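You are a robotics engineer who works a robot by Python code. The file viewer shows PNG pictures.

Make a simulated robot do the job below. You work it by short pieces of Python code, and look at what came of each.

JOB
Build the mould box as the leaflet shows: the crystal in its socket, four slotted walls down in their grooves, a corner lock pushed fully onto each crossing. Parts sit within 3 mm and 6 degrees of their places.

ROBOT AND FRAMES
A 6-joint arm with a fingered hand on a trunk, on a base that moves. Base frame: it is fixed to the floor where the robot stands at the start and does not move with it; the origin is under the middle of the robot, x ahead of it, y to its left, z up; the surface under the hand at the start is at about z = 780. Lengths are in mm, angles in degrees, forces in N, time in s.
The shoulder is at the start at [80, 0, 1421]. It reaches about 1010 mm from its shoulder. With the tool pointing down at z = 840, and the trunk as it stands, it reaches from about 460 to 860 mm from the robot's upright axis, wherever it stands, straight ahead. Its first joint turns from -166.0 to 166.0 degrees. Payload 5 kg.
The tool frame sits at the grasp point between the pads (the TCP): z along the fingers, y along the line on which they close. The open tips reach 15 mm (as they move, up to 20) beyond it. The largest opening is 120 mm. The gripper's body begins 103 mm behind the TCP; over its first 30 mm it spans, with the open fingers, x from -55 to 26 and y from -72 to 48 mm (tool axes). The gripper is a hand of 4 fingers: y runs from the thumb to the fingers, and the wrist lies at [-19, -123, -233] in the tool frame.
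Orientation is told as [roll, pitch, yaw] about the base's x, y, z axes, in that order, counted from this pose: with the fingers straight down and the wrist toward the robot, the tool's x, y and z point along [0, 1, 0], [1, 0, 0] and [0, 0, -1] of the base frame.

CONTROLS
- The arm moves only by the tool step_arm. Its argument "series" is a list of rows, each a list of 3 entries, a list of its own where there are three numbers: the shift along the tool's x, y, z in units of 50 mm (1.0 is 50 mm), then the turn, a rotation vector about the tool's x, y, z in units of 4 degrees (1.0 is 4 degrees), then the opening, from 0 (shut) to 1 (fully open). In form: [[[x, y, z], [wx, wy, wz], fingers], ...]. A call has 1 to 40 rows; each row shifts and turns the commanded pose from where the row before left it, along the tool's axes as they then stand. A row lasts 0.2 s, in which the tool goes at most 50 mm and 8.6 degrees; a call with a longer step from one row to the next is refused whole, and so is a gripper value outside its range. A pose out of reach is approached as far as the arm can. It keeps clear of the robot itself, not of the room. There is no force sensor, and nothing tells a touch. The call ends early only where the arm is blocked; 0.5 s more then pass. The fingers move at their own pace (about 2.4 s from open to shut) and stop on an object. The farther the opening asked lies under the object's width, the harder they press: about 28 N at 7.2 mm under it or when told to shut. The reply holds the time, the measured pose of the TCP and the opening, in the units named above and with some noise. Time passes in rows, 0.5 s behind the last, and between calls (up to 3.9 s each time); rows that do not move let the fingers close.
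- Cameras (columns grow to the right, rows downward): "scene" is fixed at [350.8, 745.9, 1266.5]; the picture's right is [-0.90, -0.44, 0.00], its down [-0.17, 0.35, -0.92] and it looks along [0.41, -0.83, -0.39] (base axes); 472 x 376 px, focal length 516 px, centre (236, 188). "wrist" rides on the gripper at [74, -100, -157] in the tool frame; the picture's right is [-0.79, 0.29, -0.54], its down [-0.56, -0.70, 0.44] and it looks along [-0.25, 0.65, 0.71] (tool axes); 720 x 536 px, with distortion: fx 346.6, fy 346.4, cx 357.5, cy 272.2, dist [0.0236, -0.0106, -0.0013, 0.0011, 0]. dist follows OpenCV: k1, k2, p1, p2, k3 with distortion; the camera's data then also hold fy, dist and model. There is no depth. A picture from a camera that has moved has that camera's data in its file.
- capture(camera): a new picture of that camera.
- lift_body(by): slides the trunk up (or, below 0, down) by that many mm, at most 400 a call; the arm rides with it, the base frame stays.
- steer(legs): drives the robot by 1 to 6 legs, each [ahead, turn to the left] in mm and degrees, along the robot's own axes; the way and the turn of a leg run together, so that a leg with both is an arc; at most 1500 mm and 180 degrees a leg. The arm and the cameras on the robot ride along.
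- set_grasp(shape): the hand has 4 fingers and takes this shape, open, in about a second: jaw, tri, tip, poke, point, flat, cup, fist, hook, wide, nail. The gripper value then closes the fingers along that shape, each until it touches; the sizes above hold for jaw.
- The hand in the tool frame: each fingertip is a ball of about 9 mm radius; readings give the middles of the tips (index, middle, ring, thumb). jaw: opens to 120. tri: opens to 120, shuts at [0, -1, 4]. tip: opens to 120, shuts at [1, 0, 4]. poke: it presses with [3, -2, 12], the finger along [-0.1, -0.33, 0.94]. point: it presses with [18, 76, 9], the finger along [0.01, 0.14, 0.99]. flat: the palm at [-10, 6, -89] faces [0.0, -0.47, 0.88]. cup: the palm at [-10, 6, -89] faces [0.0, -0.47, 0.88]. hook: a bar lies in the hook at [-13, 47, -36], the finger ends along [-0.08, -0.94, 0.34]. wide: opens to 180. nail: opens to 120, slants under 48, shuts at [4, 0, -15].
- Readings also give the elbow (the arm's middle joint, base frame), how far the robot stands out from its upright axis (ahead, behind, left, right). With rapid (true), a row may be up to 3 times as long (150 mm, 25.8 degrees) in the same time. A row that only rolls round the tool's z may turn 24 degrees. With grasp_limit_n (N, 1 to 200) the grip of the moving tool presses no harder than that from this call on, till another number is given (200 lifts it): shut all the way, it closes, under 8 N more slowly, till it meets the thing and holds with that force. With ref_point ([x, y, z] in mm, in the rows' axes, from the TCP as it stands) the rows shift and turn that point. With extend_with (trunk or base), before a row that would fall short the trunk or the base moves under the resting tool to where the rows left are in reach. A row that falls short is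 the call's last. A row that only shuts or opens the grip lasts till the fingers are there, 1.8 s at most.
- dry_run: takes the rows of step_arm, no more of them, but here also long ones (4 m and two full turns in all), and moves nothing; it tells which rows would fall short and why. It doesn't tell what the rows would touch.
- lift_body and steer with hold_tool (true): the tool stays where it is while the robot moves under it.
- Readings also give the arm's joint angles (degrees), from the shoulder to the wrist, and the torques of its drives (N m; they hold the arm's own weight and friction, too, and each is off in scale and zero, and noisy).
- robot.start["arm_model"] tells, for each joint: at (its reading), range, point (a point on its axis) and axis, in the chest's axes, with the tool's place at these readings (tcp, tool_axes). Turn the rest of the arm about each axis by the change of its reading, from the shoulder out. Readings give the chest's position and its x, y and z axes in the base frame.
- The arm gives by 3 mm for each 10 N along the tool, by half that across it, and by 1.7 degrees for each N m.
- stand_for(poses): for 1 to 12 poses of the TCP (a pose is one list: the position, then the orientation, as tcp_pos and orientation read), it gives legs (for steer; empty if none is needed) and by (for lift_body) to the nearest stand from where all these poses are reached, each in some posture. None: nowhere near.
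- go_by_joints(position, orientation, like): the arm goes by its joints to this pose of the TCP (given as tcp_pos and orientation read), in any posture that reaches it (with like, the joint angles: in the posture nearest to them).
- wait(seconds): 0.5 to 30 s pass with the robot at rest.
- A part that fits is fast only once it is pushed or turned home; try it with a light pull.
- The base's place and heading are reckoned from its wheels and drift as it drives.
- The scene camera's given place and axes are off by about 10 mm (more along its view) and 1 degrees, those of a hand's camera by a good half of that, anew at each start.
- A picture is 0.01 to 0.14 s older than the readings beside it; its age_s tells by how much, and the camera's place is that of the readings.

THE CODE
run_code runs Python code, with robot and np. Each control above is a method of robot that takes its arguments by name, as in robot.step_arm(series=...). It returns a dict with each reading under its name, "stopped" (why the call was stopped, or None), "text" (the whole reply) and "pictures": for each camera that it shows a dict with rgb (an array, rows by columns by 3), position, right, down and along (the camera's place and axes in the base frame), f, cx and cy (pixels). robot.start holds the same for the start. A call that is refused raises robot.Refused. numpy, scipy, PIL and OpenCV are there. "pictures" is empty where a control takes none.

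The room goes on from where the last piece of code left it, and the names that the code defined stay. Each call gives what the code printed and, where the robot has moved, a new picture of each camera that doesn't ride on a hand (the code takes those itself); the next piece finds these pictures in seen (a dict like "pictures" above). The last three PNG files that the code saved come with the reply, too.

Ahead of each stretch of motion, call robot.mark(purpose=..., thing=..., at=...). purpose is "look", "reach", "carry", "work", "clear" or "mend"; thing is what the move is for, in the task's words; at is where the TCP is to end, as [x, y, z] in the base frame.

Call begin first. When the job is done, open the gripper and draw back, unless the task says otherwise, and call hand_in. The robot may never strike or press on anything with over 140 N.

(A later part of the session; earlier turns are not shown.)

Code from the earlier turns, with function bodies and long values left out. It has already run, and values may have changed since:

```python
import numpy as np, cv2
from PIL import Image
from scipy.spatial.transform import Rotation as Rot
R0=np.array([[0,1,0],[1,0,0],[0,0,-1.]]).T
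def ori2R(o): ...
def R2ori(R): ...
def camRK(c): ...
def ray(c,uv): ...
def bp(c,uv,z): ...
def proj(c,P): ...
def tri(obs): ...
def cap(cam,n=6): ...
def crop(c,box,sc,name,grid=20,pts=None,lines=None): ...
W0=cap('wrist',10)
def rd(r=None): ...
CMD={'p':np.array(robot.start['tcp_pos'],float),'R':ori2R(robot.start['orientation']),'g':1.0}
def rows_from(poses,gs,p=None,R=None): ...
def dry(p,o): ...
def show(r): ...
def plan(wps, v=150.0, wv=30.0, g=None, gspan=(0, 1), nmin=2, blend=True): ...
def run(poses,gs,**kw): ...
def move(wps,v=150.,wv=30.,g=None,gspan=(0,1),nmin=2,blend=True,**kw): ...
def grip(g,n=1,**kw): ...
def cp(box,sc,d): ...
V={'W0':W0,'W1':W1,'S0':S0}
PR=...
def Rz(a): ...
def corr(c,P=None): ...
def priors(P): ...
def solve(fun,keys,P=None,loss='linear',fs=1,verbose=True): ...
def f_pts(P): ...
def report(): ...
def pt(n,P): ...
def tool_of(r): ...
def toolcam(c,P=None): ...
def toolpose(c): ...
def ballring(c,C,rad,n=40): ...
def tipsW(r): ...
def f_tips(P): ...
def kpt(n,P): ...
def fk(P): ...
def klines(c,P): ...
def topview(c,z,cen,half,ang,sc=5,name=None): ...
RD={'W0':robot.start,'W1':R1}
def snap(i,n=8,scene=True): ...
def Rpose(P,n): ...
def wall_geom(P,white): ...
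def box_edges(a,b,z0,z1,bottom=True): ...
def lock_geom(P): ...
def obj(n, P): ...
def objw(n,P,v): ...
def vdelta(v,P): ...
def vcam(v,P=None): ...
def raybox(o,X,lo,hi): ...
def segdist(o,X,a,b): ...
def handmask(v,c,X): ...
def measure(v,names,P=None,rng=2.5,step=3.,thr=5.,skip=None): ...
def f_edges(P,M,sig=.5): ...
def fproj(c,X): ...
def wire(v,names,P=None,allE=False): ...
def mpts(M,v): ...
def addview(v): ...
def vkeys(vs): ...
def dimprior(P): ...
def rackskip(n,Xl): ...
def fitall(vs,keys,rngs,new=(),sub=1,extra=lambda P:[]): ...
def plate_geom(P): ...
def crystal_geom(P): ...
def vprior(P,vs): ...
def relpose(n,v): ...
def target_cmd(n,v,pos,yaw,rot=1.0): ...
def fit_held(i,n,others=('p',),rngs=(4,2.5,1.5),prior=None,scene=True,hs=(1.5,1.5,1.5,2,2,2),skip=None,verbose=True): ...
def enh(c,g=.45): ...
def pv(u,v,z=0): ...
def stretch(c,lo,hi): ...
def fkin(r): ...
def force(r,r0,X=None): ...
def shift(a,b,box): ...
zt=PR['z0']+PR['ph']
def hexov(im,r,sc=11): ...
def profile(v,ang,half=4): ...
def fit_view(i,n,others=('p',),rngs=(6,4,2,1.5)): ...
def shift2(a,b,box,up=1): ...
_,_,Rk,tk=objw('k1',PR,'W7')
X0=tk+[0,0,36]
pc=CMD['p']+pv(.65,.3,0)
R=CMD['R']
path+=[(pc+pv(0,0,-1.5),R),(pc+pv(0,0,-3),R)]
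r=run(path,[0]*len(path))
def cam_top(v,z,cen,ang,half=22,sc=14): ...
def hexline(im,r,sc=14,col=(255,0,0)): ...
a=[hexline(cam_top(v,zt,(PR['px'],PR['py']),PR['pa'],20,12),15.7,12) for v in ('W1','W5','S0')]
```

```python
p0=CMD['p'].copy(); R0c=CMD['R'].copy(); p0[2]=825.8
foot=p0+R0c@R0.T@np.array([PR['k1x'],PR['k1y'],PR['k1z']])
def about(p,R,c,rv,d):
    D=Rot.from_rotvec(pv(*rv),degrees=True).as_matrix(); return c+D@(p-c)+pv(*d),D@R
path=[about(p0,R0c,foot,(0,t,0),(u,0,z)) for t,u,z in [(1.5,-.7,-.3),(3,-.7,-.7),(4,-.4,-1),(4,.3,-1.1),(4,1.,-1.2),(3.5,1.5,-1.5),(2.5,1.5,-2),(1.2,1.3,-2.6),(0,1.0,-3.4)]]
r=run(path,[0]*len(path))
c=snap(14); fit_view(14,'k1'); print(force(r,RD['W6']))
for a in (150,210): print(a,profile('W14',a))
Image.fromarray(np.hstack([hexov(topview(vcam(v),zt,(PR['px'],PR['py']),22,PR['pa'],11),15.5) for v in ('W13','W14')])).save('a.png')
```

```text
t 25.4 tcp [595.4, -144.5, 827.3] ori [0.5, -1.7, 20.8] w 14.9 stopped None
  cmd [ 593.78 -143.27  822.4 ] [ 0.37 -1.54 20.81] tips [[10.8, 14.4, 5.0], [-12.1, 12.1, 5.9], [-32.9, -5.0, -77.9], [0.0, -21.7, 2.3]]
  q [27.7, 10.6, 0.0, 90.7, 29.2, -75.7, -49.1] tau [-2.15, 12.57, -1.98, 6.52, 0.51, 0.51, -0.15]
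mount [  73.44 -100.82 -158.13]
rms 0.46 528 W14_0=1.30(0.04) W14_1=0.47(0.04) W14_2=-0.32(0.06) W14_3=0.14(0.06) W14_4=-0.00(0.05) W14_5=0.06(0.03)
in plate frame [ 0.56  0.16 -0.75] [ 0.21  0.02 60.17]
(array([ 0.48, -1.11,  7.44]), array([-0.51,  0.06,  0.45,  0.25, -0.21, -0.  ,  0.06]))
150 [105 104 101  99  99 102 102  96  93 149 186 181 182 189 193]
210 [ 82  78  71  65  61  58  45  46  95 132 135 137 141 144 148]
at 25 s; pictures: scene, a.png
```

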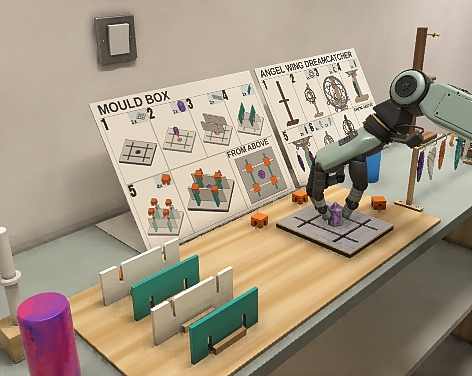

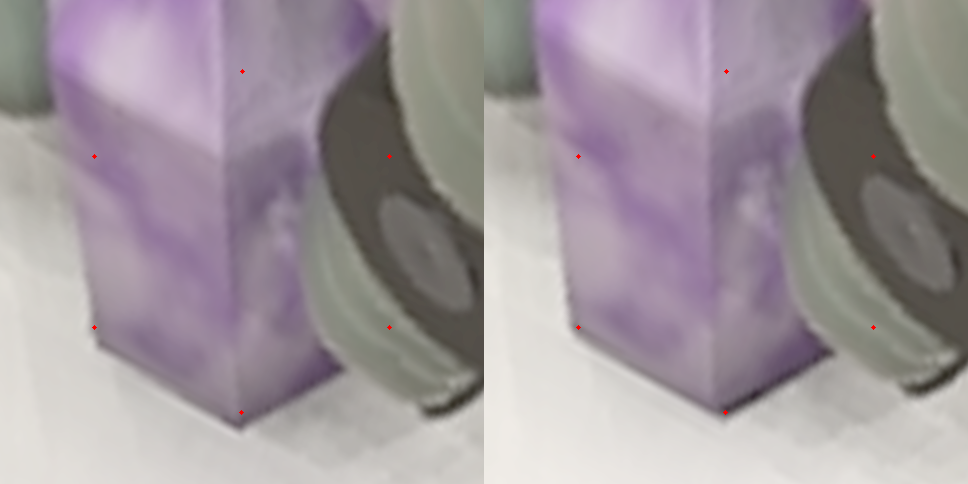

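```python
p=CMD['p'];R=CMD['R']
r=run([(p+pv(*d),R) for d in [(.3,-.3,1.),(.65,-.6,1.5),(1.0,-.9,1.5),(1.2,-1.1,1.),(1.,-.9,0)]],[0]*5)
c=snap(15); fit_view(15,'k1'); print(force(r,RD['W6']))
for a in (150,210): print(a,profile('W15',a))
Image.fromarray(np.hstack([hexov(topview(vcam(v),zt,(PR['px'],PR['py']),22,PR['pa'],11),15.5) for v in ('W14','W15')])).save('a.png')
```

```text
t 26.5 tcp [595.5, -144.7, 827.2] ori [0.6, -1.6, 20.9] w 14.9 stopped None
  cmd [ 594.45 -144.44  822.4 ] [ 0.37 -1.54 20.81] tips [[10.8, 14.4, 5.0], [-12.0, 12.8, 4.9], [-32.9, -5.0, -77.9], [0.0, -21.7, 2.3]]
  q [27.7, 10.7, 0.0, 90.6, 29.2, -75.7, -49.1] tau [-0.74, 13.19, -2.13, 6.19, 0.35, 0.85, -0.27]
mount [  73.64 -100.85 -158.02]
rms 0.49 528 W15_0=1.22(0.04) W15_1=0.62(0.04) W15_2=-0.27(0.06) W15_3=0.14(0.06) W15_4=0.03(0.05) W15_5=0.05(0.03)
in plate frame [ 0.64  0.14 -0.72] [ 0.3   0.04 60.19]
(array([-0.63,  0.24,  7.92]), array([ 0.16,  0.12,  0.3 , -0.18,  0.01,  0.  ,  0.05]))
150 [104 102 100  97  97 101 102  94  89 134 161 162 163 169 172]
210 [ 81  76  70  63  59  57  43  43  95 128 130 131 134 137 141]
at 27 s; pictures: scene, a.png
```

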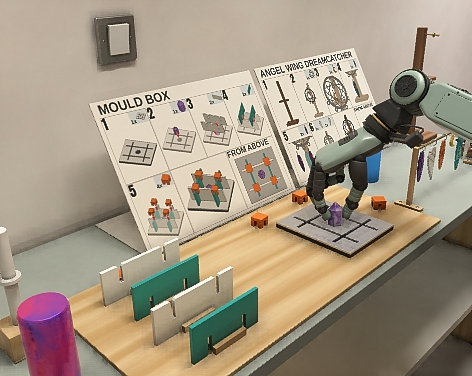

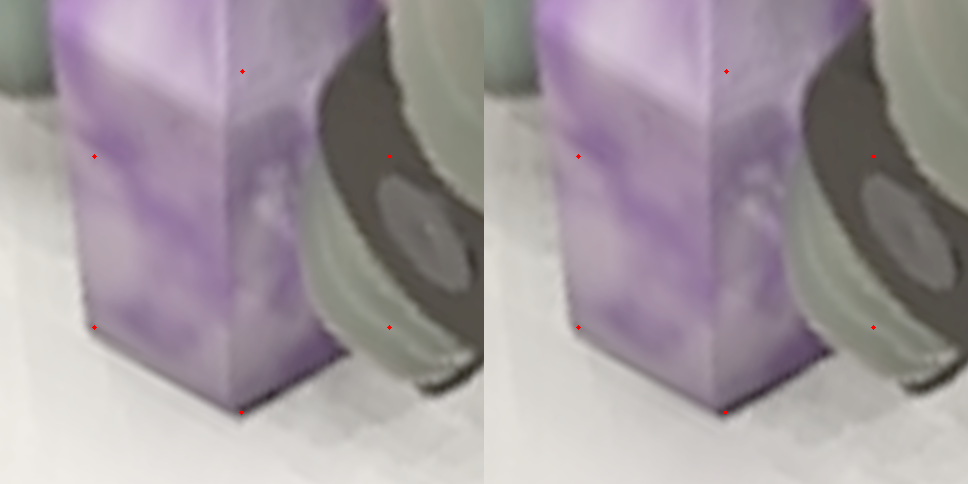

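```python
p=CMD['p'];R=CMD['R']
r=run([(p+pv(*d),R) for d in [(.7,-.7,.7),(1.4,-1.4,1.2),(2.,-2.,1.2),(2.4,-2.4,.8),(1.4,-1.4,-.5),(0,0,-1.5)]],[0]*6)
c=snap(16); fit_view(16,'k1'); print(force(r,RD['W6']))
for a in (150,210): print(a,profile('W16',a))
Image.fromarray(np.hstack([hexov(topview(vcam(v),zt,(PR['px'],PR['py']),22,PR['pa'],11),15.5) for v in ('W15','W16')])).save('a.png')
```

```text
t 27.9 tcp [595.4, -144.8, 826.9] ori [0.6, -1.7, 20.9] w 15.1 stopped None
  cmd [ 594.45 -144.44  820.9 ] [ 0.37 -1.54 20.81] tips [[11.7, 14.8, 4.8], [-11.8, 12.0, 5.0], [-32.9, -5.0, -77.9], [0.0, -21.7, 2.3]]
  q [27.8, 10.7, 0.0, 90.5, 29.3, -75.7, -49.2] tau [-1.43, 12.14, -1.62, 5.54, 0.06, 0.7, -0.24]
mount [  72.7 -100.6 -158.7]
rms 0.48 523 W16_0=0.94(0.04) W16_1=1.39(0.04) W16_2=-1.05(0.06) W16_3=0.23(0.07) W16_4=0.04(0.05) W16_5=0.16(0.03)
in plate frame [ 0.81 -0.11 -1.17] [ 0.32 -0.04 60.28]
(array([-0.73, -0.21, 10.07]), array([-0.3 ,  0.18,  0.81,  0.04, -0.16, -0.  ,  0.08]))
150 [107 107 104 102 102 105 106  96  95 138 162 164 167 174 177]
210 [ 84  77  71  67  63  59  46  45  94 131 135 136 139 142 145]
at 28 s; pictures: scene, a.png
```

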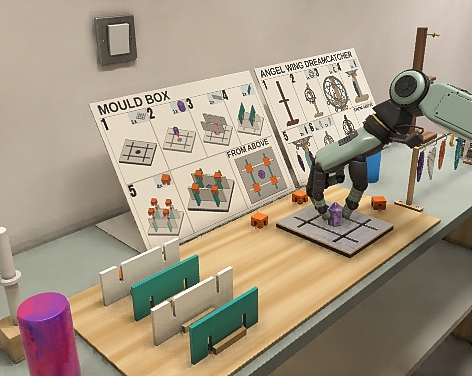

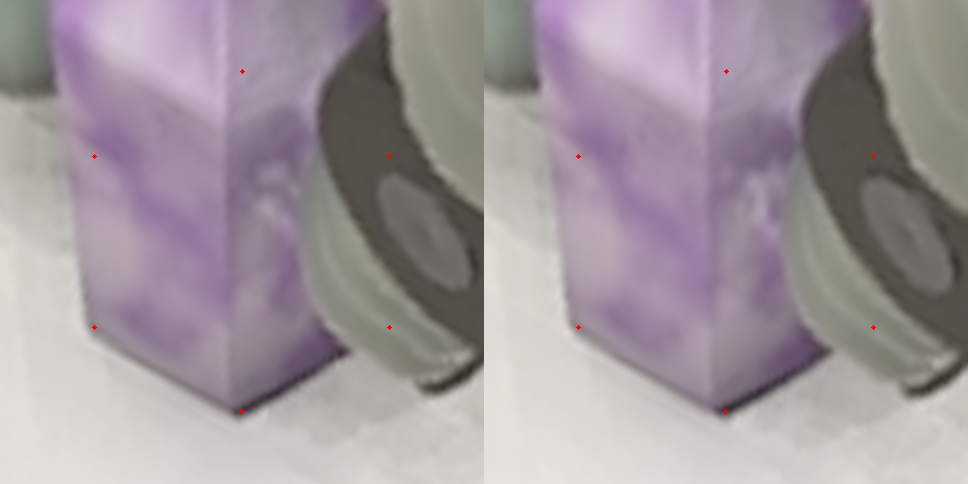

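```python
K6=dict(k1x=-1.70,k1y=1.83,k1z=-25.78,k1a=21.02,k1rx=.14,k1ry=1.88)
PR.update(K6)
def lowskip(n,Xl): return (Xl[:,2]<1.0) if n[0]=='k' else np.zeros(len(Xl),bool)
for i in (6,7,12,13,14,16):
    PR.update(K6)
    M=fit_held(i,'k1',rngs=(3,2,1.5),hs=(3,3,3,5,5,5),skip=lowskip,verbose=False)
    t,e=relpose('k1',f'W{i}'); Rr=Rot.from_euler('xyz',e,degrees=True).as_matrix()
    vv=np.array([t+Rr@[PR['kr']*np.cos(a),PR['kr']*np.sin(a),0] for a in np.radians(np.arange(6)*60-60)])
    print(i,'z of vertices 0,60..',vv[:,2],'tilt axis',Rr[:2,2]*57.3,[round(PR[k],2) for k in K6])
crop(V['W16'],(310,305,410,395),12,'a.png',grid=0,lines=wire('W16',['k1']))
crop(V['W16'],(310,305,410,395),12,'b.png',grid=0)
crop(V['S16'],(305,190,365,240),20,'c.png',grid=0)
```

```text
W6p 529 0.12 | W6k1 79 0.19 | S6k1 31 0.27
in plate frame [1.36 0.32 5.17] [ 0.1  -0.72 58.96]
6 z of vertices 0,60.. [5.25 5.37 5.29 5.1  4.98 5.06] tilt axis [-0.29 -0.67] [-1.67, 1.78, -25.7, 20.69, -0.04, 1.75]
W7p 512 0.12 | W7k1 79 0.25 | S7k1 29 0.37
in plate frame [ 0.55 -0.43  0.53] [-1.08  0.27 59.92]
7 z of vertices 0,60.. [0.74 0.46 0.24 0.32 0.6  0.81] tilt axis [-0.8   0.78] [-1.55, 1.74, -24.84, 20.63, -0.71, 2.2]
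W12p 505 0.11 | W12k1 81 0.22 | S12k1 32 0.20
in plate frame [-1.78  0.08  0.15] [ 1.21  0.34 60.83]
12 z of vertices 0,60.. [-0.17  0.06  0.38  0.47  0.24 -0.08] tilt axis [ 1.22 -0.29] [-2.03, 2.44, -25.34, 21.63, 1.65, 2.29]
W13p 508 0.13 | W13k1 81 0.20 | S13k1 32 0.30
in plate frame [-2.41  0.13  0.08] [ 1.21  0.27 60.02]
13 z of vertices 0,60.. [-0.24  0.    0.32  0.39  0.15 -0.17] tilt axis [ 1.18 -0.37] [-2.21, 2.48, -25.47, 20.77, 1.48, 2.1]
W14p 522 0.11 | W14k1 78 0.16 | S14k1 34 0.24
in plate frame [-0.95  0.96  0.21] [ 3.93 -0.73 59.08]
14 z of vertices 0,60.. [-0.6   0.4   1.2   1.01  0.01 -0.79] tilt axis [ 3.   -2.64] [-2.33, 3.42, -24.83, 19.93, 3.83, 1.13]
W16p 517 0.11 | W16k1 80 0.18 | S16k1 34 0.23
in plate frame [-1.52  0.95  0.28] [ 5.17 -0.29 58.54]
16 z of vertices 0,60.. [-0.87  0.35  1.5   1.42  0.2  -0.94] tilt axis [ 4.25 -2.94] [-2.78, 4.14, -24.34, 19.27, 4.93, 1.63]
at 28 s; pictures: a.png, b.png, c.png
```

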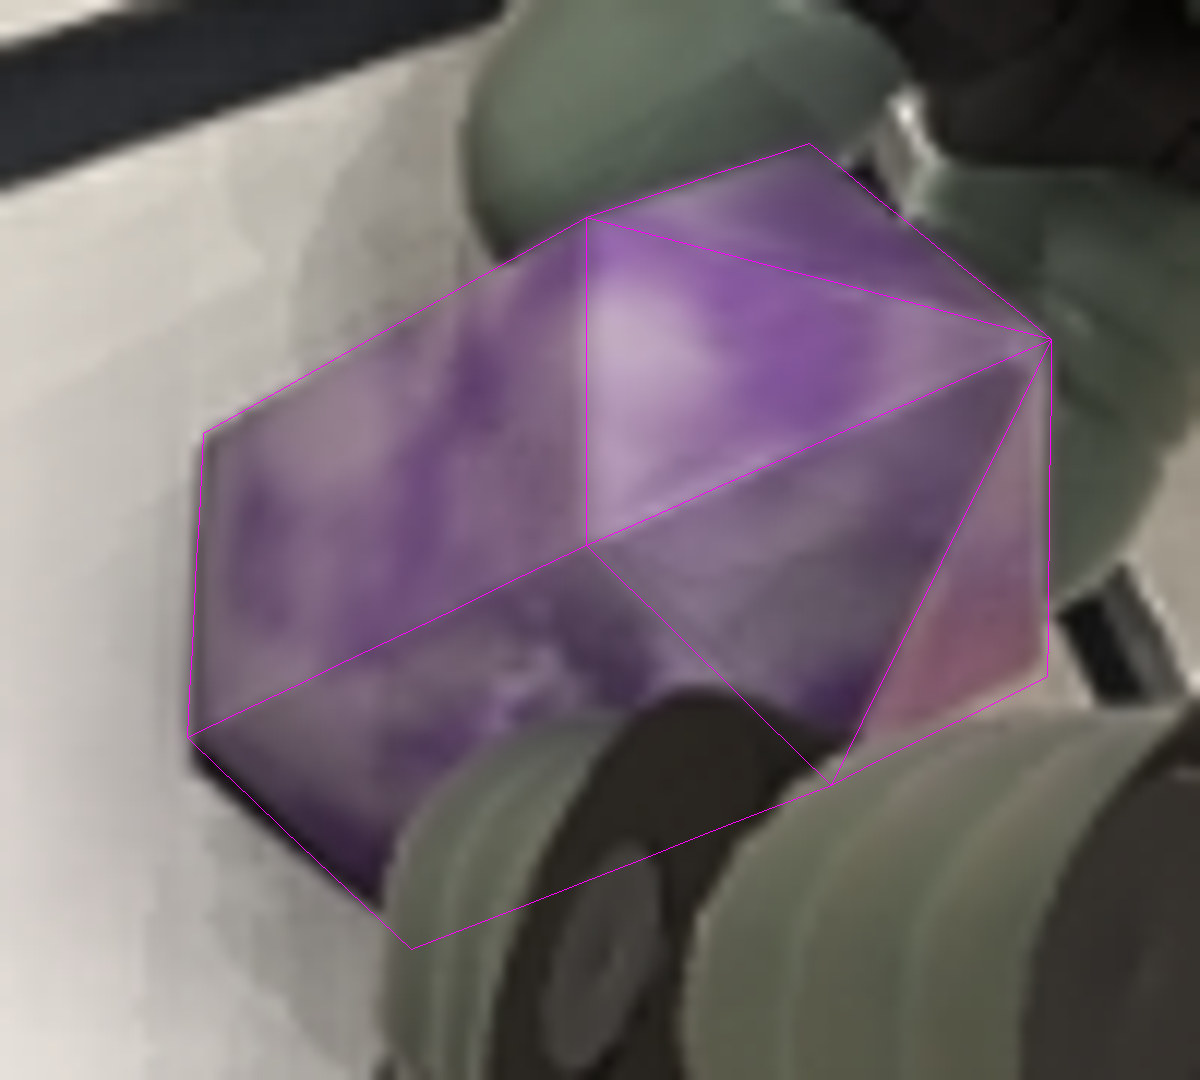

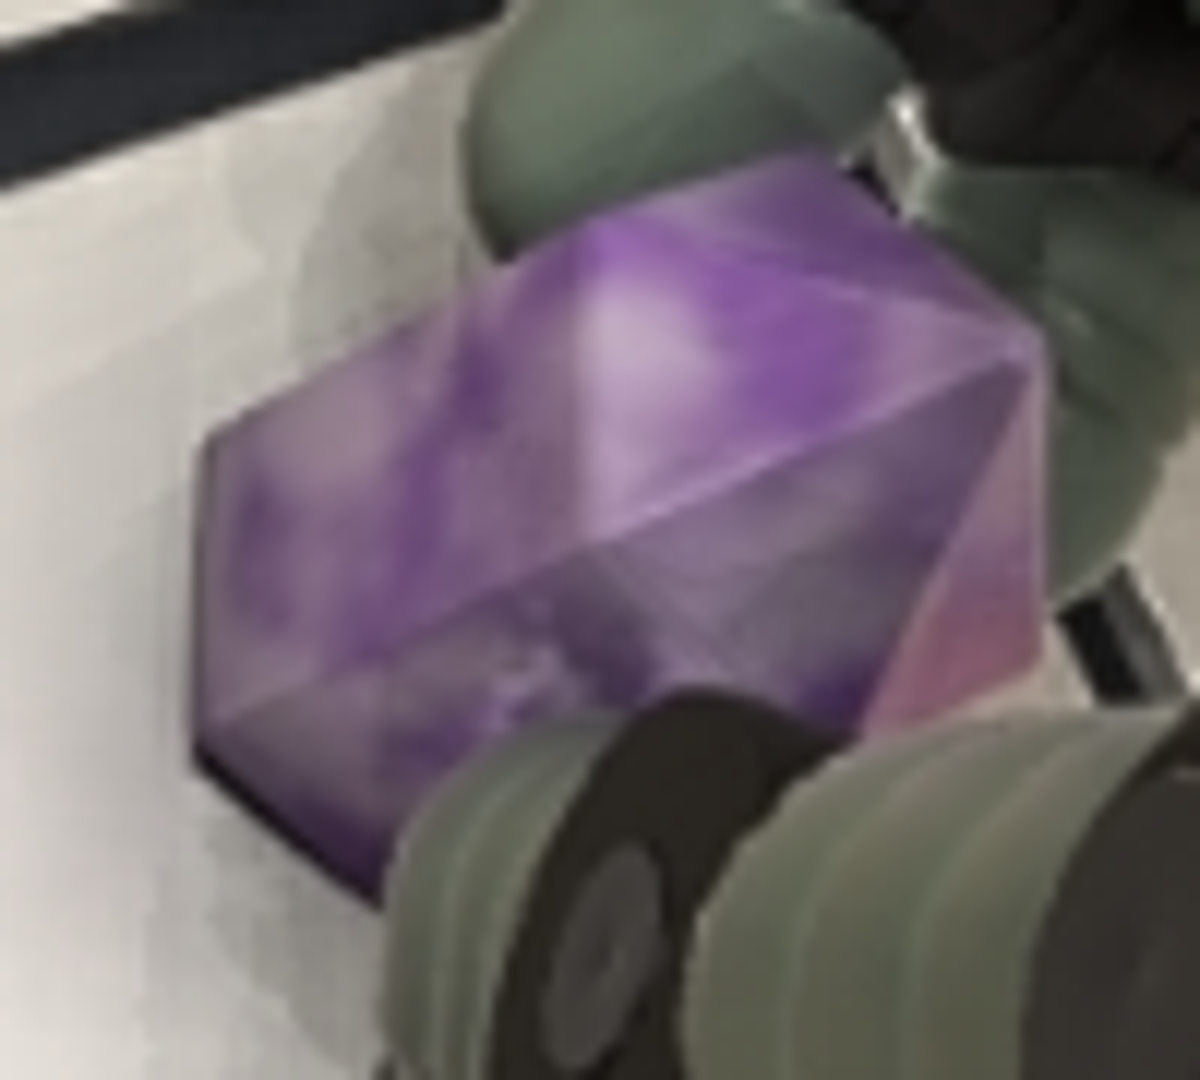

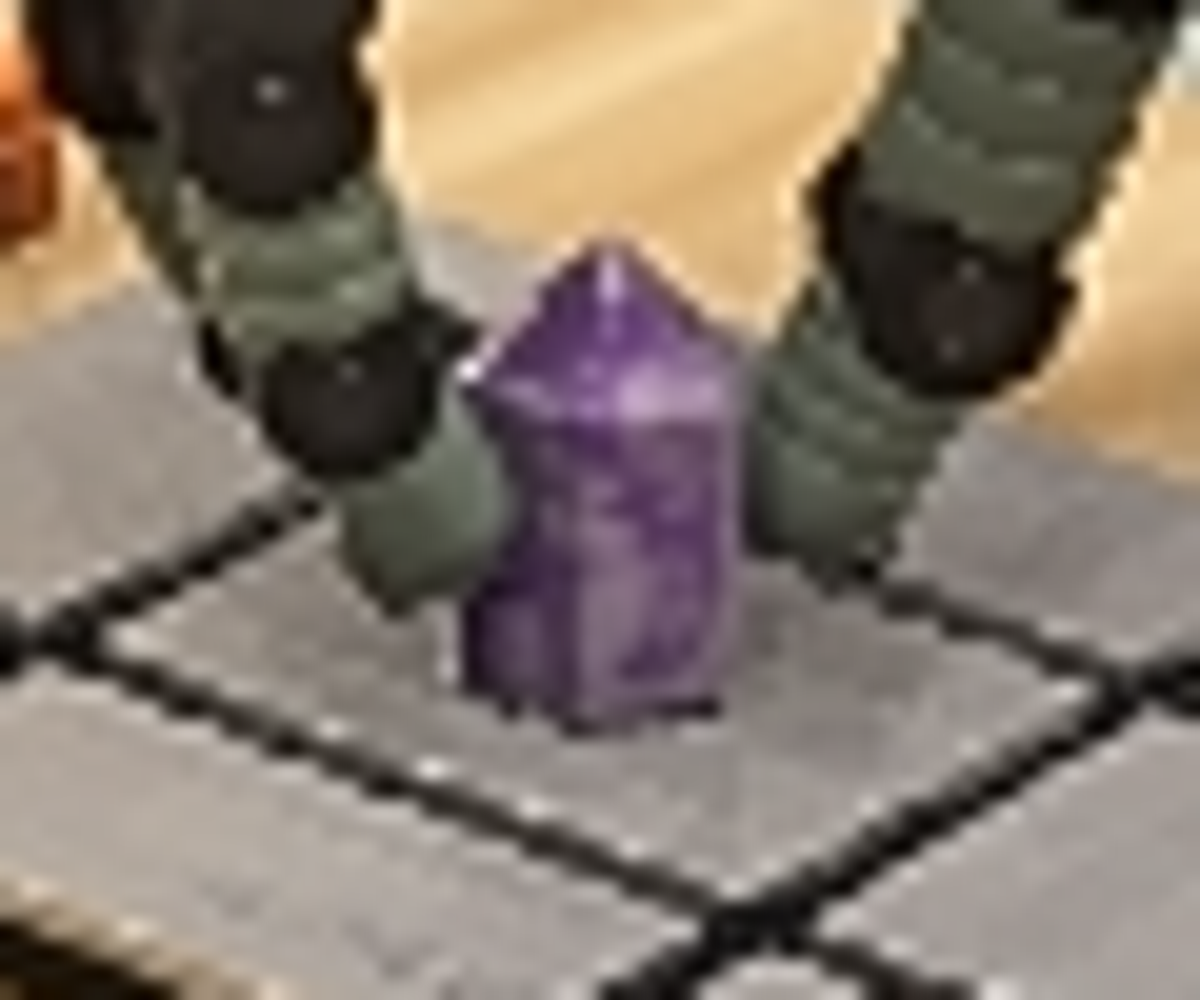

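```python
p0=CMD['p'].copy(); R0c=CMD['R'].copy(); p0[2]=826.0
foot=p0+R0c@R0.T@np.array([PR['k1x'],PR['k1y'],PR['k1z']])
ax=np.array([.5,.866,0]); dr=np.array([.866,-.5,0])
path=[about(p0,R0c,foot,ax*t,dr*s+[0,0,z]) for t,s,z in [(.7,0,-2.5),(1.4,0,-.5),(2,.6,0),(2,1.3,0),(2,2.,-.2)]]
r=run(path,[0]*len(path))
def kreport(i):
    M=fit_held(i,'k1',rngs=(6,4,3,2,1.5),hs=(3,3,3,5,5,5),skip=lowskip,verbose=False)
    t,e=relpose('k1',f'W{i}'); Rr=Rot.from_euler('xyz',e,degrees=True).as_matrix()
    vv=np.array([t+Rr@[PR['kr']*np.cos(a),PR['kr']*np.sin(a),0] for a in np.radians(np.arange(6)*60-60)])
    print(i,'z of vertices 0,60..',vv[:,2],'tilt dir',Rr[:2,2]*57.3,[round(PR[k],2) for k in K6],force(RD[f'W{i}'],RD['W6'])[0])
    for a in (150,210): print(a,profile(f'W{i}',a))
    Image.fromarray(np.hstack([np.array(crop(V[f'W{i}'],(310,305,410,395),7,None,grid=0,lines=wire(f'W{i}',['k1']))),np.array(crop(V[f'W{i}'],(310,305,410,395),7,None,grid=0))])).save('a.png')
c=snap(17); fit_view(17,'k1'); kreport(17)
```

```text
t 29.1 tcp [593.8, -145.0, 827.8] ori [2.3, -1.1, 20.8] w 15.1 stopped None
  cmd [ 596.35 -146.57  825.62] [ 2.24 -0.83 20.77] tips [[11.7, 14.8, 4.8], [-11.8, 12.0, 5.0], [-32.9, -5.0, -77.9], [0.0, -21.7, 2.3]]
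  q [28.2, 11.7, 0.0, 89.4, 29.9, -77.1, -48.8] tau [0.44, 17.41, -2.09, 8.13, 0.45, 1.43, -0.4]
mount [  71.83  -99.81 -156.59]
rms 0.48 514 W17_0=1.50(0.04) W17_1=1.66(0.05) W17_2=0.45(0.07) W17_3=0.28(0.07) W17_4=0.02(0.05) W17_5=0.05(0.03)
in plate frame [-1.73  1.02  0.88] [ 6.86 -0.29 58.51]
W17p 508 0.12 | W17k1 80 0.22 | S17k1 32 0.20
in plate frame [-2.19  0.78  0.84] [ 7.05  0.1  57.89]
17 z of vertices 0,60.. [-0.79  0.81  2.43  2.46  0.86 -0.76] tilt dir [ 6.01 -3.65] [-3.28, 4.25, -24.39, 18.64, 5.1, 2.0] [-1.09  2.42  2.3 ]
150 [113 112 110 108 110 112 111  89 106 160 191 190 194 199 200]
210 [ 85  78  71  66  64  59  40  38 101 150 154 155 158 162 166]
at 29 s; pictures: scene, a.png
```

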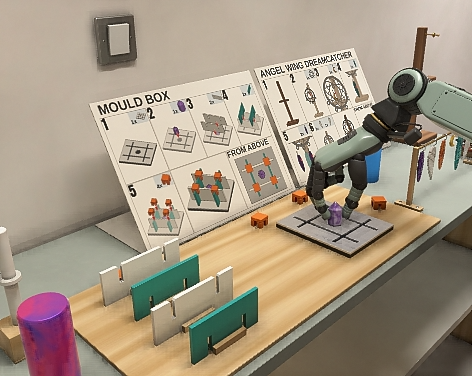

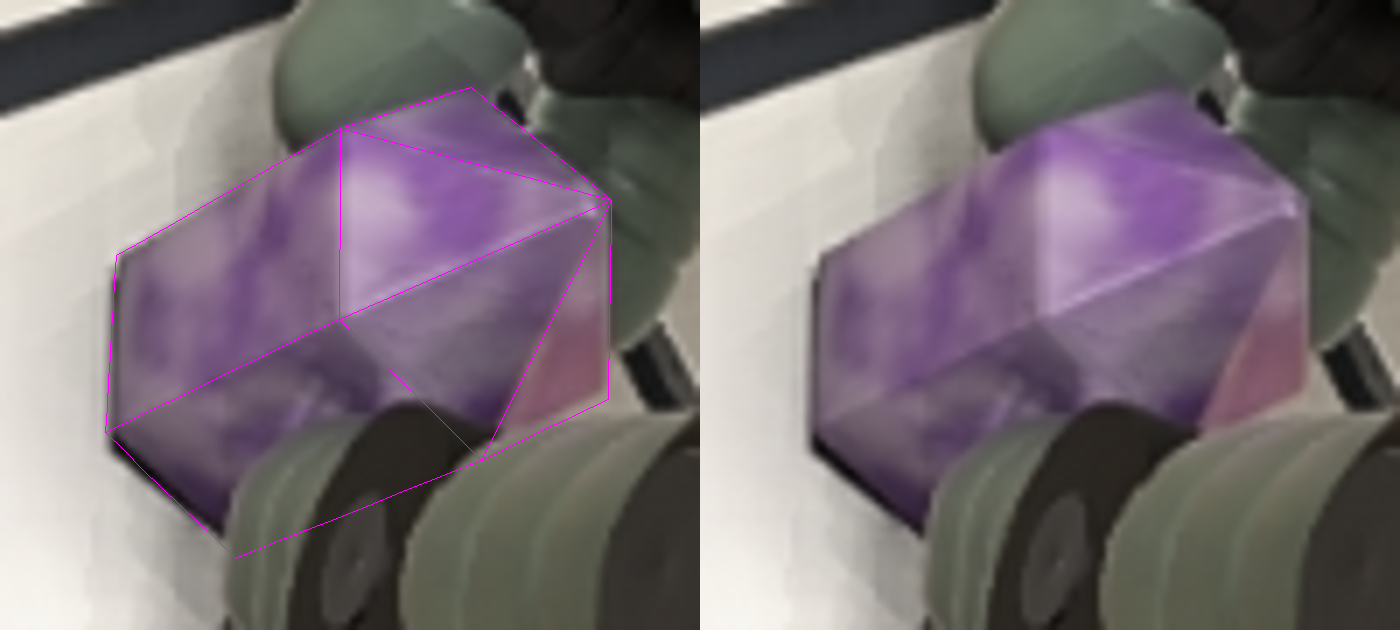

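```python
def rect(c,quad,w,h,sc):
    K=camRK(c)[1];d=camRK(c)[2]
    q=cv2.undistortPoints(np.array(quad,float).reshape(-1,1,2),K,d).reshape(-1,2).astype(np.float32)
    Hm=cv2.getPerspectiveTransform(np.float32([[0,0],[w,0],[w,h],[0,h]])*sc,q)
    g=np.stack(np.meshgrid(np.arange(int(w*sc)),np.arange(int(h*sc))),-1).reshape(-1,1,2).astype(np.float32)
    n=cv2.perspectiveTransform(g,Hm).reshape(-1,2)
    m=cv2.projectPoints(np.c_[n,np.ones(len(n))].astype(float),np.zeros(3),np.zeros(3),K,d)[0].reshape(int(h*sc),int(w*sc),2).astype(np.float32)
    return cv2.remap(c['rgb'],m[...,0],m[...,1],cv2.INTER_LANCZOS4)
q=list(cp((490,380),7,dict(a=(752,382),b=(1072,744),c=(690,930),d=(380,583))).values())
Image.fromarray(rect(W0,q,173,149,7)).save('a.png')
crop(V['W4'],(480,380,720,536),6,'b.png',grid=20)
crop(V['W17'],(360,0,720,230),4,'c.png',grid=20)
```

```text
at 29 s; pictures: a.png, b.png, c.png
```

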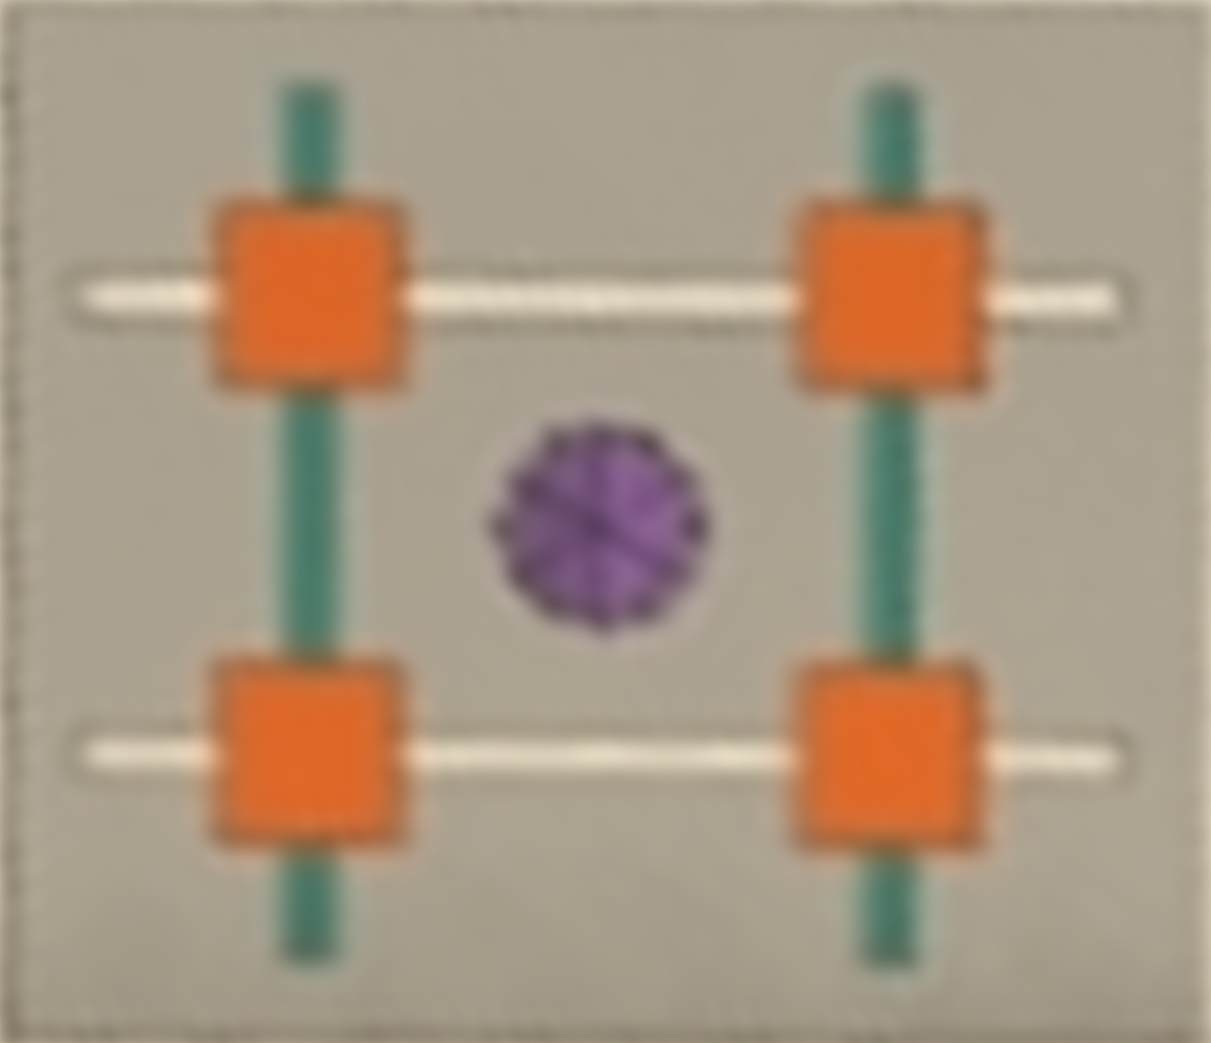

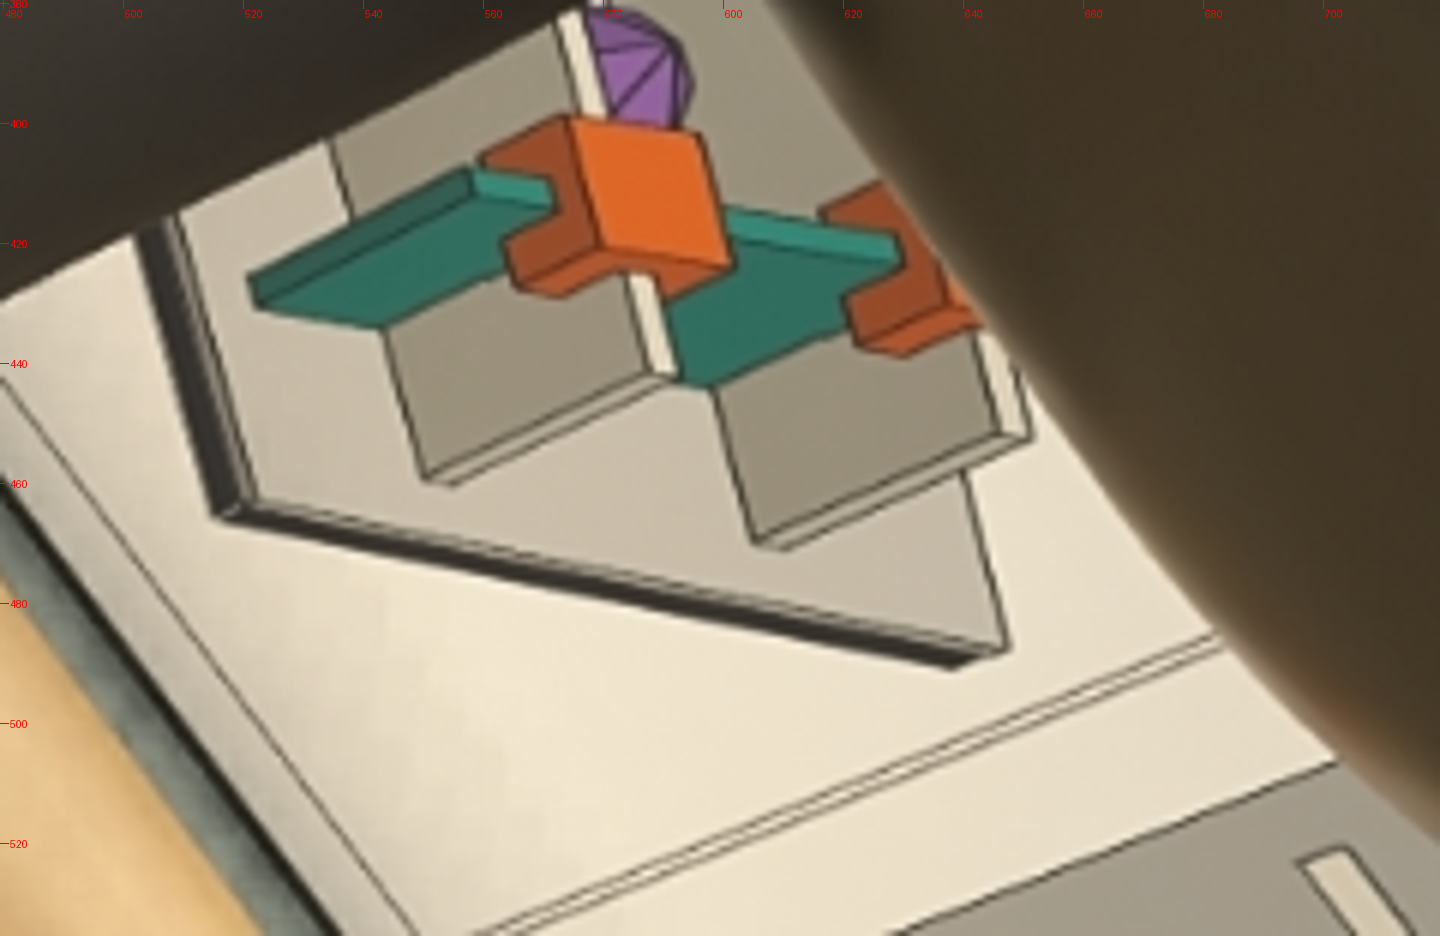

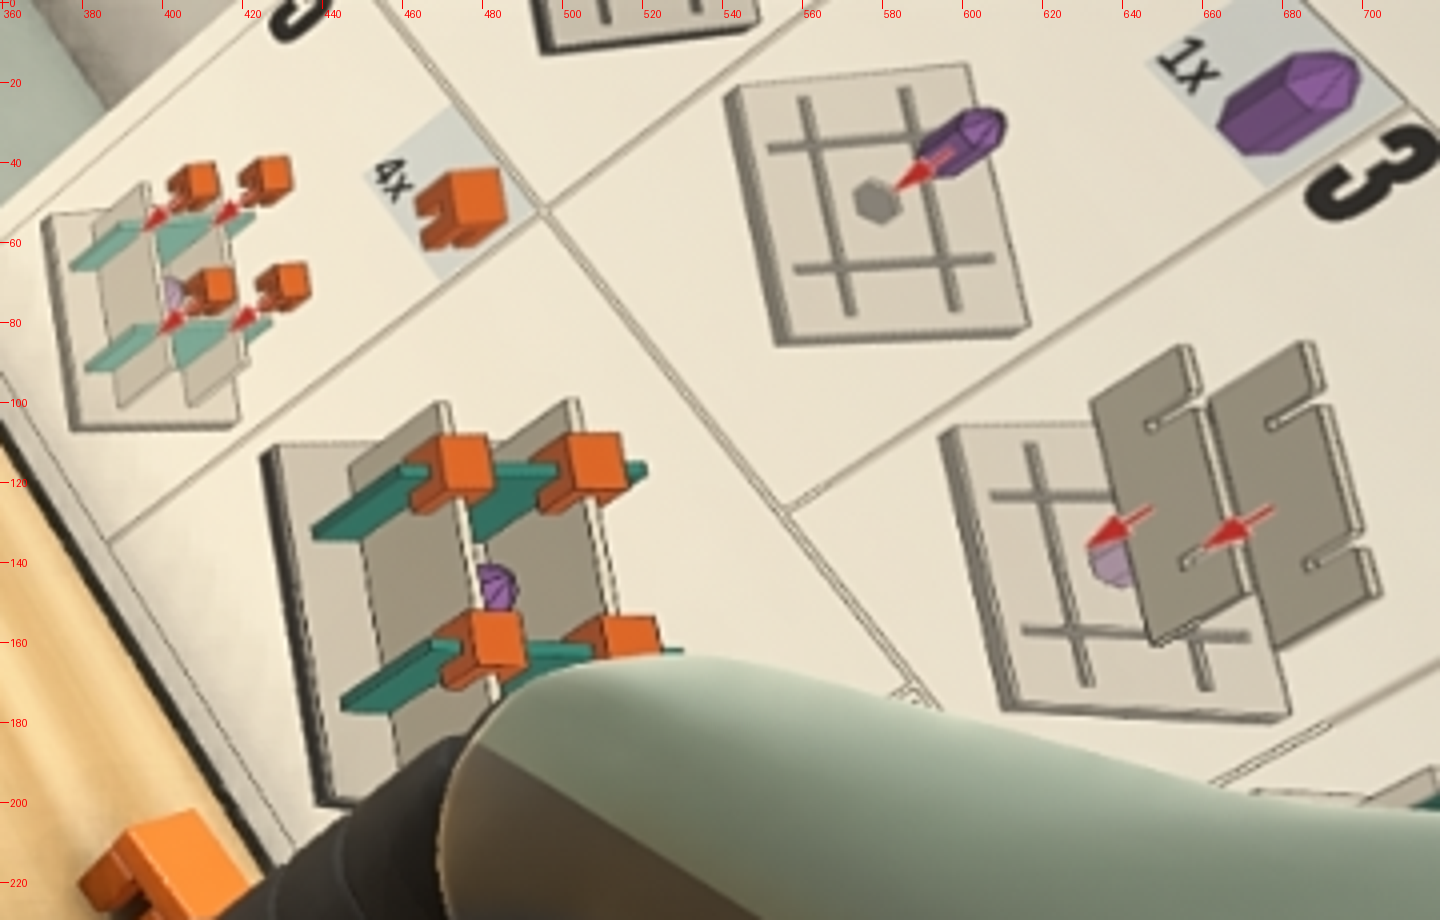

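```python
robot.mark(purpose='mend',thing='crystal',at=[595,-145,823])
# use the measured hand pose, since the command was loaded
def actual(v):
    p,R=toolpose(V[v]); dR,dt=vdelta(v,PR); return p+dt,dR@R
def target_abs(n,v,pos,yaw):
    _,_,R,t=objw(n,PR,v); _,_,Rp,tp=obj('p',PR); pa,Ra=actual(v)
    D=Rp@Rz(yaw)@R.T
    return tp+Rp@np.array(pos,float)+D@(pa-t),D@Ra
p,R=target_abs('k1','W17',(0,0,4),30)
pa,Ra=actual('W17')
r=move([(pa+[0,0,3.5],CMD['R']),(p+[0,0,1.5],R),(p,R)],v=12,wv=25)
c=snap(18); fit_view(18,'k1')
M=fit_held(18,'k1',rngs=(4,3,2,1.5),hs=(3,3,1,5,5,5))
print(actual('W18')[0]-CMD['p'])
Image.fromarray(np.hstack([np.array(crop(V['W18'],(300,300,410,400),6.5,None,grid=0,lines=wire('W18',['k1','p']),pts=mpts(M,'W18'))),np.array(crop(V['W18'],(300,300,410,400),6.5,None,grid=0))])).save('a.png')
```

```text
t 31.6 tcp [595.3, -146.1, 832.5] ori [-4.2, -3.5, -6.9] w 15.1 stopped None
  cmd [ 594.23 -144.98  830.49] [-4.2  -3.52 -6.68] tips [[11.7, 14.8, 4.8], [-12.6, 12.4, 5.4], [-32.9, -5.0, -77.9], [-0.8, -22.0, 3.2]]
  q [19.2, 3.1, 0.0, 100.3, 5.3, -62.9, -14.3] tau [-0.97, 15.04, -2.23, 9.63, 0.47, 1.76, -0.16]
mount [  74.78 -100.25 -156.  ]
rms 0.49 611 W18_0=-0.44(0.04) W18_1=-0.23(0.04) W18_2=0.53(0.06) W18_3=-0.06(0.06) W18_4=0.03(0.04) W18_5=-0.21(0.02)
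in plate frame [0.56 0.71 4.51] [-0.07 -0.1  29.75]
rms 0.55 747 k1x=-2.46(0.22) k1y=2.89(0.16) k1z=-24.87(0.38) k1a=19.65(0.46) k1rx=2.25(0.33) k1ry=1.80(0.25) W18_0=-0.45(0.04) W18_1=-0.23(0.04) W18_2=0.53(0.06) W18_3=-0.06(0.06) W18_4=0.03(0.04) W18_5=-0.21(0.02)
W18p 608 0.16 | W18k1 94 0.15 | S18k1 33 0.19
in plate frame [ 1.66 -0.49  4.18] [-2.96 -0.22 30.78]
[0.69 0.51 0.51]
at 32 s; pictures: scene, a.png
```

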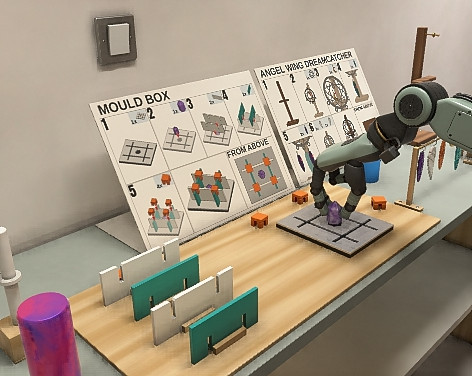

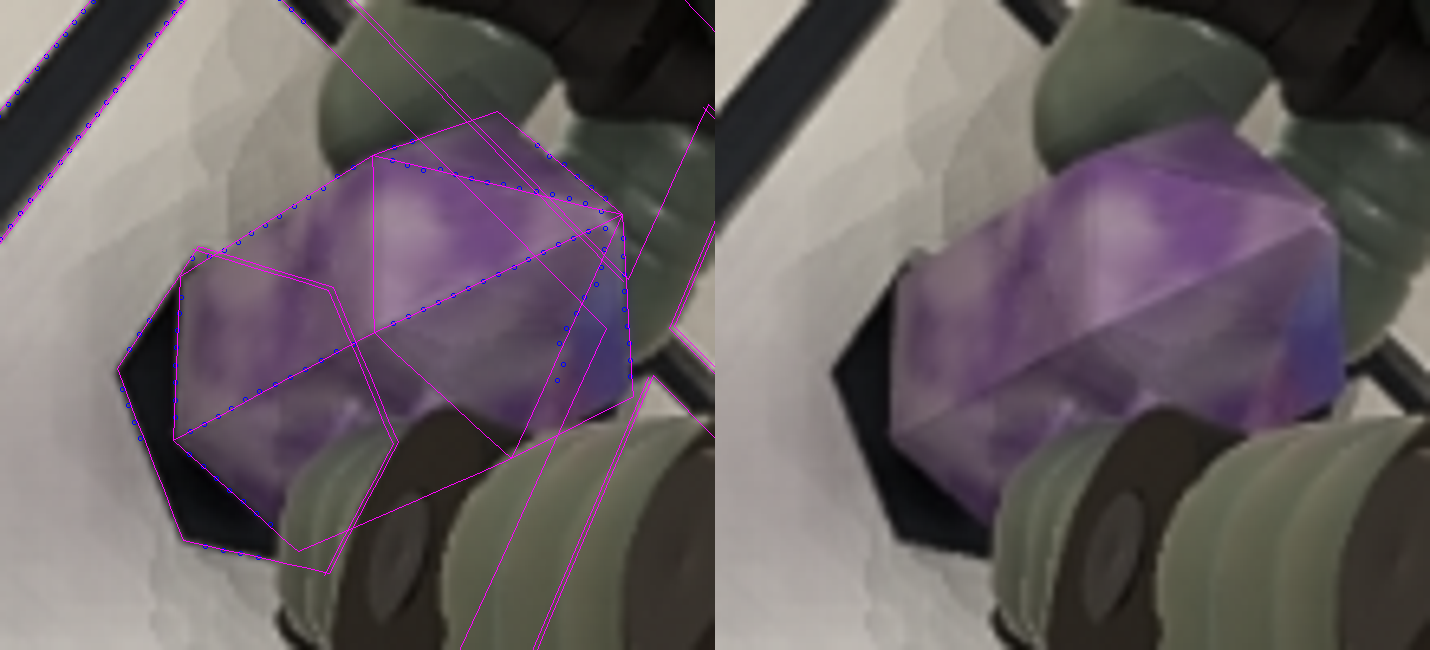

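```python
robot.mark(purpose='carry',thing='crystal',at=[593,-144,823])
p,R=target_cmd('k1','W18',(0,0,1.5),30)
r=move([(p,R)],v=10,wv=8,nmin=3)
c=snap(19); fit_view(19,'k1')
M=fit_held(19,'k1',rngs=(2,1.5),hs=(1,1,.5,1,1,1))
print(actual('W19')[0]-CMD['p'])
def side(i,n,box=(300,300,410,400),sc=6.5,M=None,name='a.png'):
    Image.fromarray(np.hstack([np.array(crop(V[f'W{i}'],box,sc,None,grid=0,lines=wire(f'W{i}',n),pts=None if M is None else mpts(M,f'W{i}'))),np.array(crop(V[f'W{i}'],box,sc,None,grid=0))])).save(name)
side(19,['k1','p'],M=M)
```

```text
t 32.6 tcp [594.4, -146.0, 828.1] ori [-1.4, -2.5, -7.6] w 15.1 stopped None
  cmd [ 593.13 -145.21  827.69] [-1.47 -2.34 -7.59] tips [[11.7, 14.8, 4.8], [-12.6, 12.4, 5.4], [-32.9, -5.0, -77.9], [-0.8, -22.0, 3.2]]
  q [20.5, 3.8, 0.0, 99.2, 7.8, -64.3, -14.3] tau [-0.95, 15.11, -2.07, 9.56, 0.5, 1.57, -0.09]
mount [  72.72 -100.19 -157.04]
rms 0.47 602 W19_0=0.21(0.03) W19_1=0.82(0.04) W19_2=0.50(0.06) W19_3=-0.27(0.07) W19_4=0.01(0.04) W19_5=0.01(0.02)
in plate frame [ 0.41 -0.77  0.9 ] [-0.21 -0.07 30.33]
rms 0.52 732 k1x=-2.36(0.21) k1y=2.77(0.15) k1z=-25.11(0.32) k1a=19.56(0.44) k1rx=2.29(0.30) k1ry=1.89(0.25) W19_0=0.21(0.03) W19_1=0.82(0.04) W19_2=0.49(0.06) W19_3=-0.27(0.07) W19_4=0.01(0.04) W19_5=0.01(0.02)
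W19p 596 0.14 | W19k1 91 0.14 | S19k1 33 0.23
in plate frame [ 0.54 -0.87  0.66] [-0.17  0.02 30.24]
[ 0.82 -0.29 -0.07]
at 33 s; pictures: scene, a.png
```

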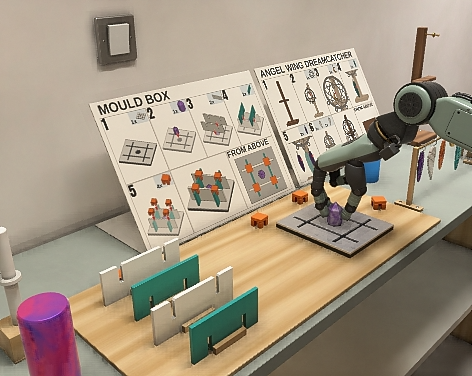

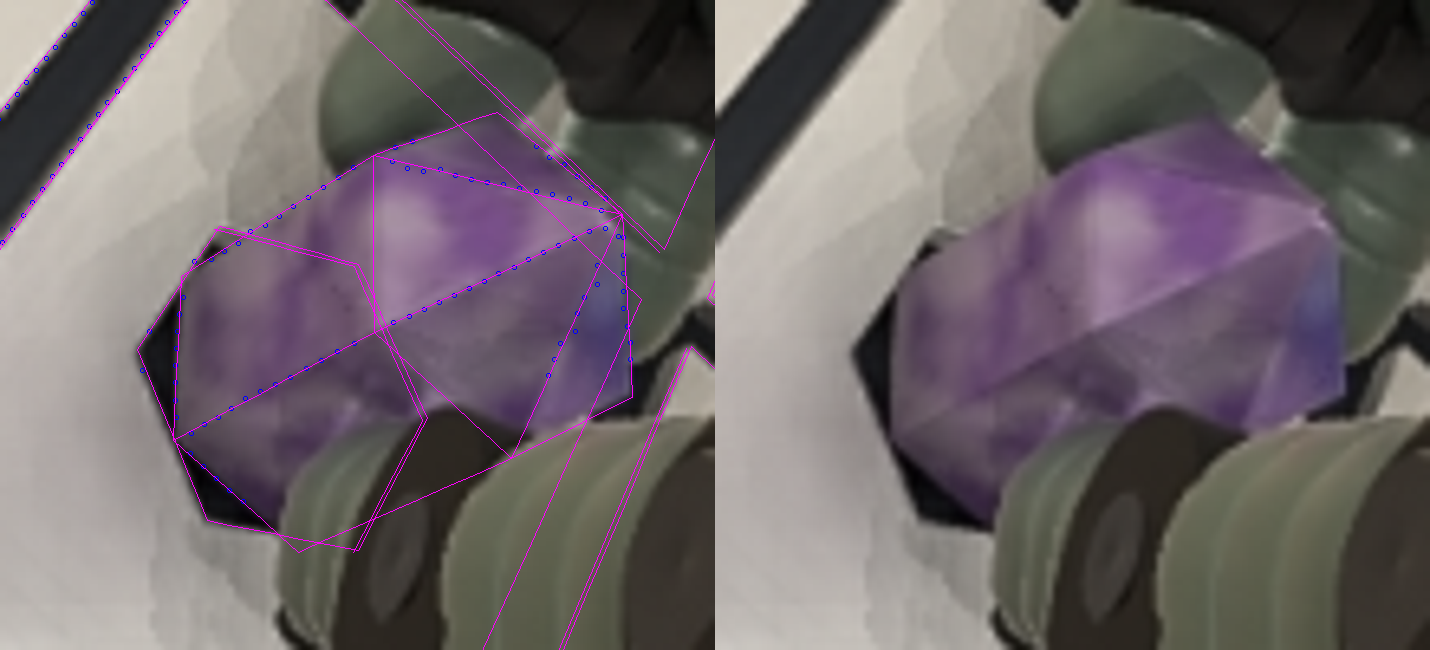

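```python
p=CMD['p'];R=CMD['R']
r=run([(p+pv(*d),R) for d in [(-.7,1.05,.2),(-.7,1.05,-.3),(-.7,1.05,-1.6),(-.7,1.05,-3.2),(-.7,1.05,-5.)]],[0]*5)
c=snap(20); fit_view(20,'k1'); print(force(r,RD['W19']))
side(20,['k1','p'])
```

```text
t 33.8 tcp [592.5, -144.4, 825.9] ori [-1.5, -2.7, -7.7] w 15.1 stopped None
  cmd [ 592.8  -144.    822.69] [-1.47 -2.34 -7.59] tips [[11.7, 14.8, 4.8], [-12.6, 12.4, 5.4], [-32.9, -5.0, -77.9], [-1.4, -21.2, 2.8]]
  q [20.3, 3.6, 0.0, 99.0, 7.6, -63.7, -14.1] tau [-2.13, 11.57, -2.01, 6.95, 0.88, 0.58, -0.15]
mount [  72.54  -98.16 -158.45]
rms 0.5 587 W20_0=-0.27(0.03) W20_1=0.88(0.03) W20_2=-0.68(0.06) W20_3=-0.12(0.07) W20_4=0.11(0.04) W20_5=0.02(0.02)
in plate frame [-0.45  0.43 -1.41] [-0.07 -0.06 30.14]
(array([ 1.25, -1.92,  5.06]), array([-0.13, -0.03,  0.06,  0.04,  0.06,  0.01, -0.11]))
at 34 s; pictures: scene, a.png
```

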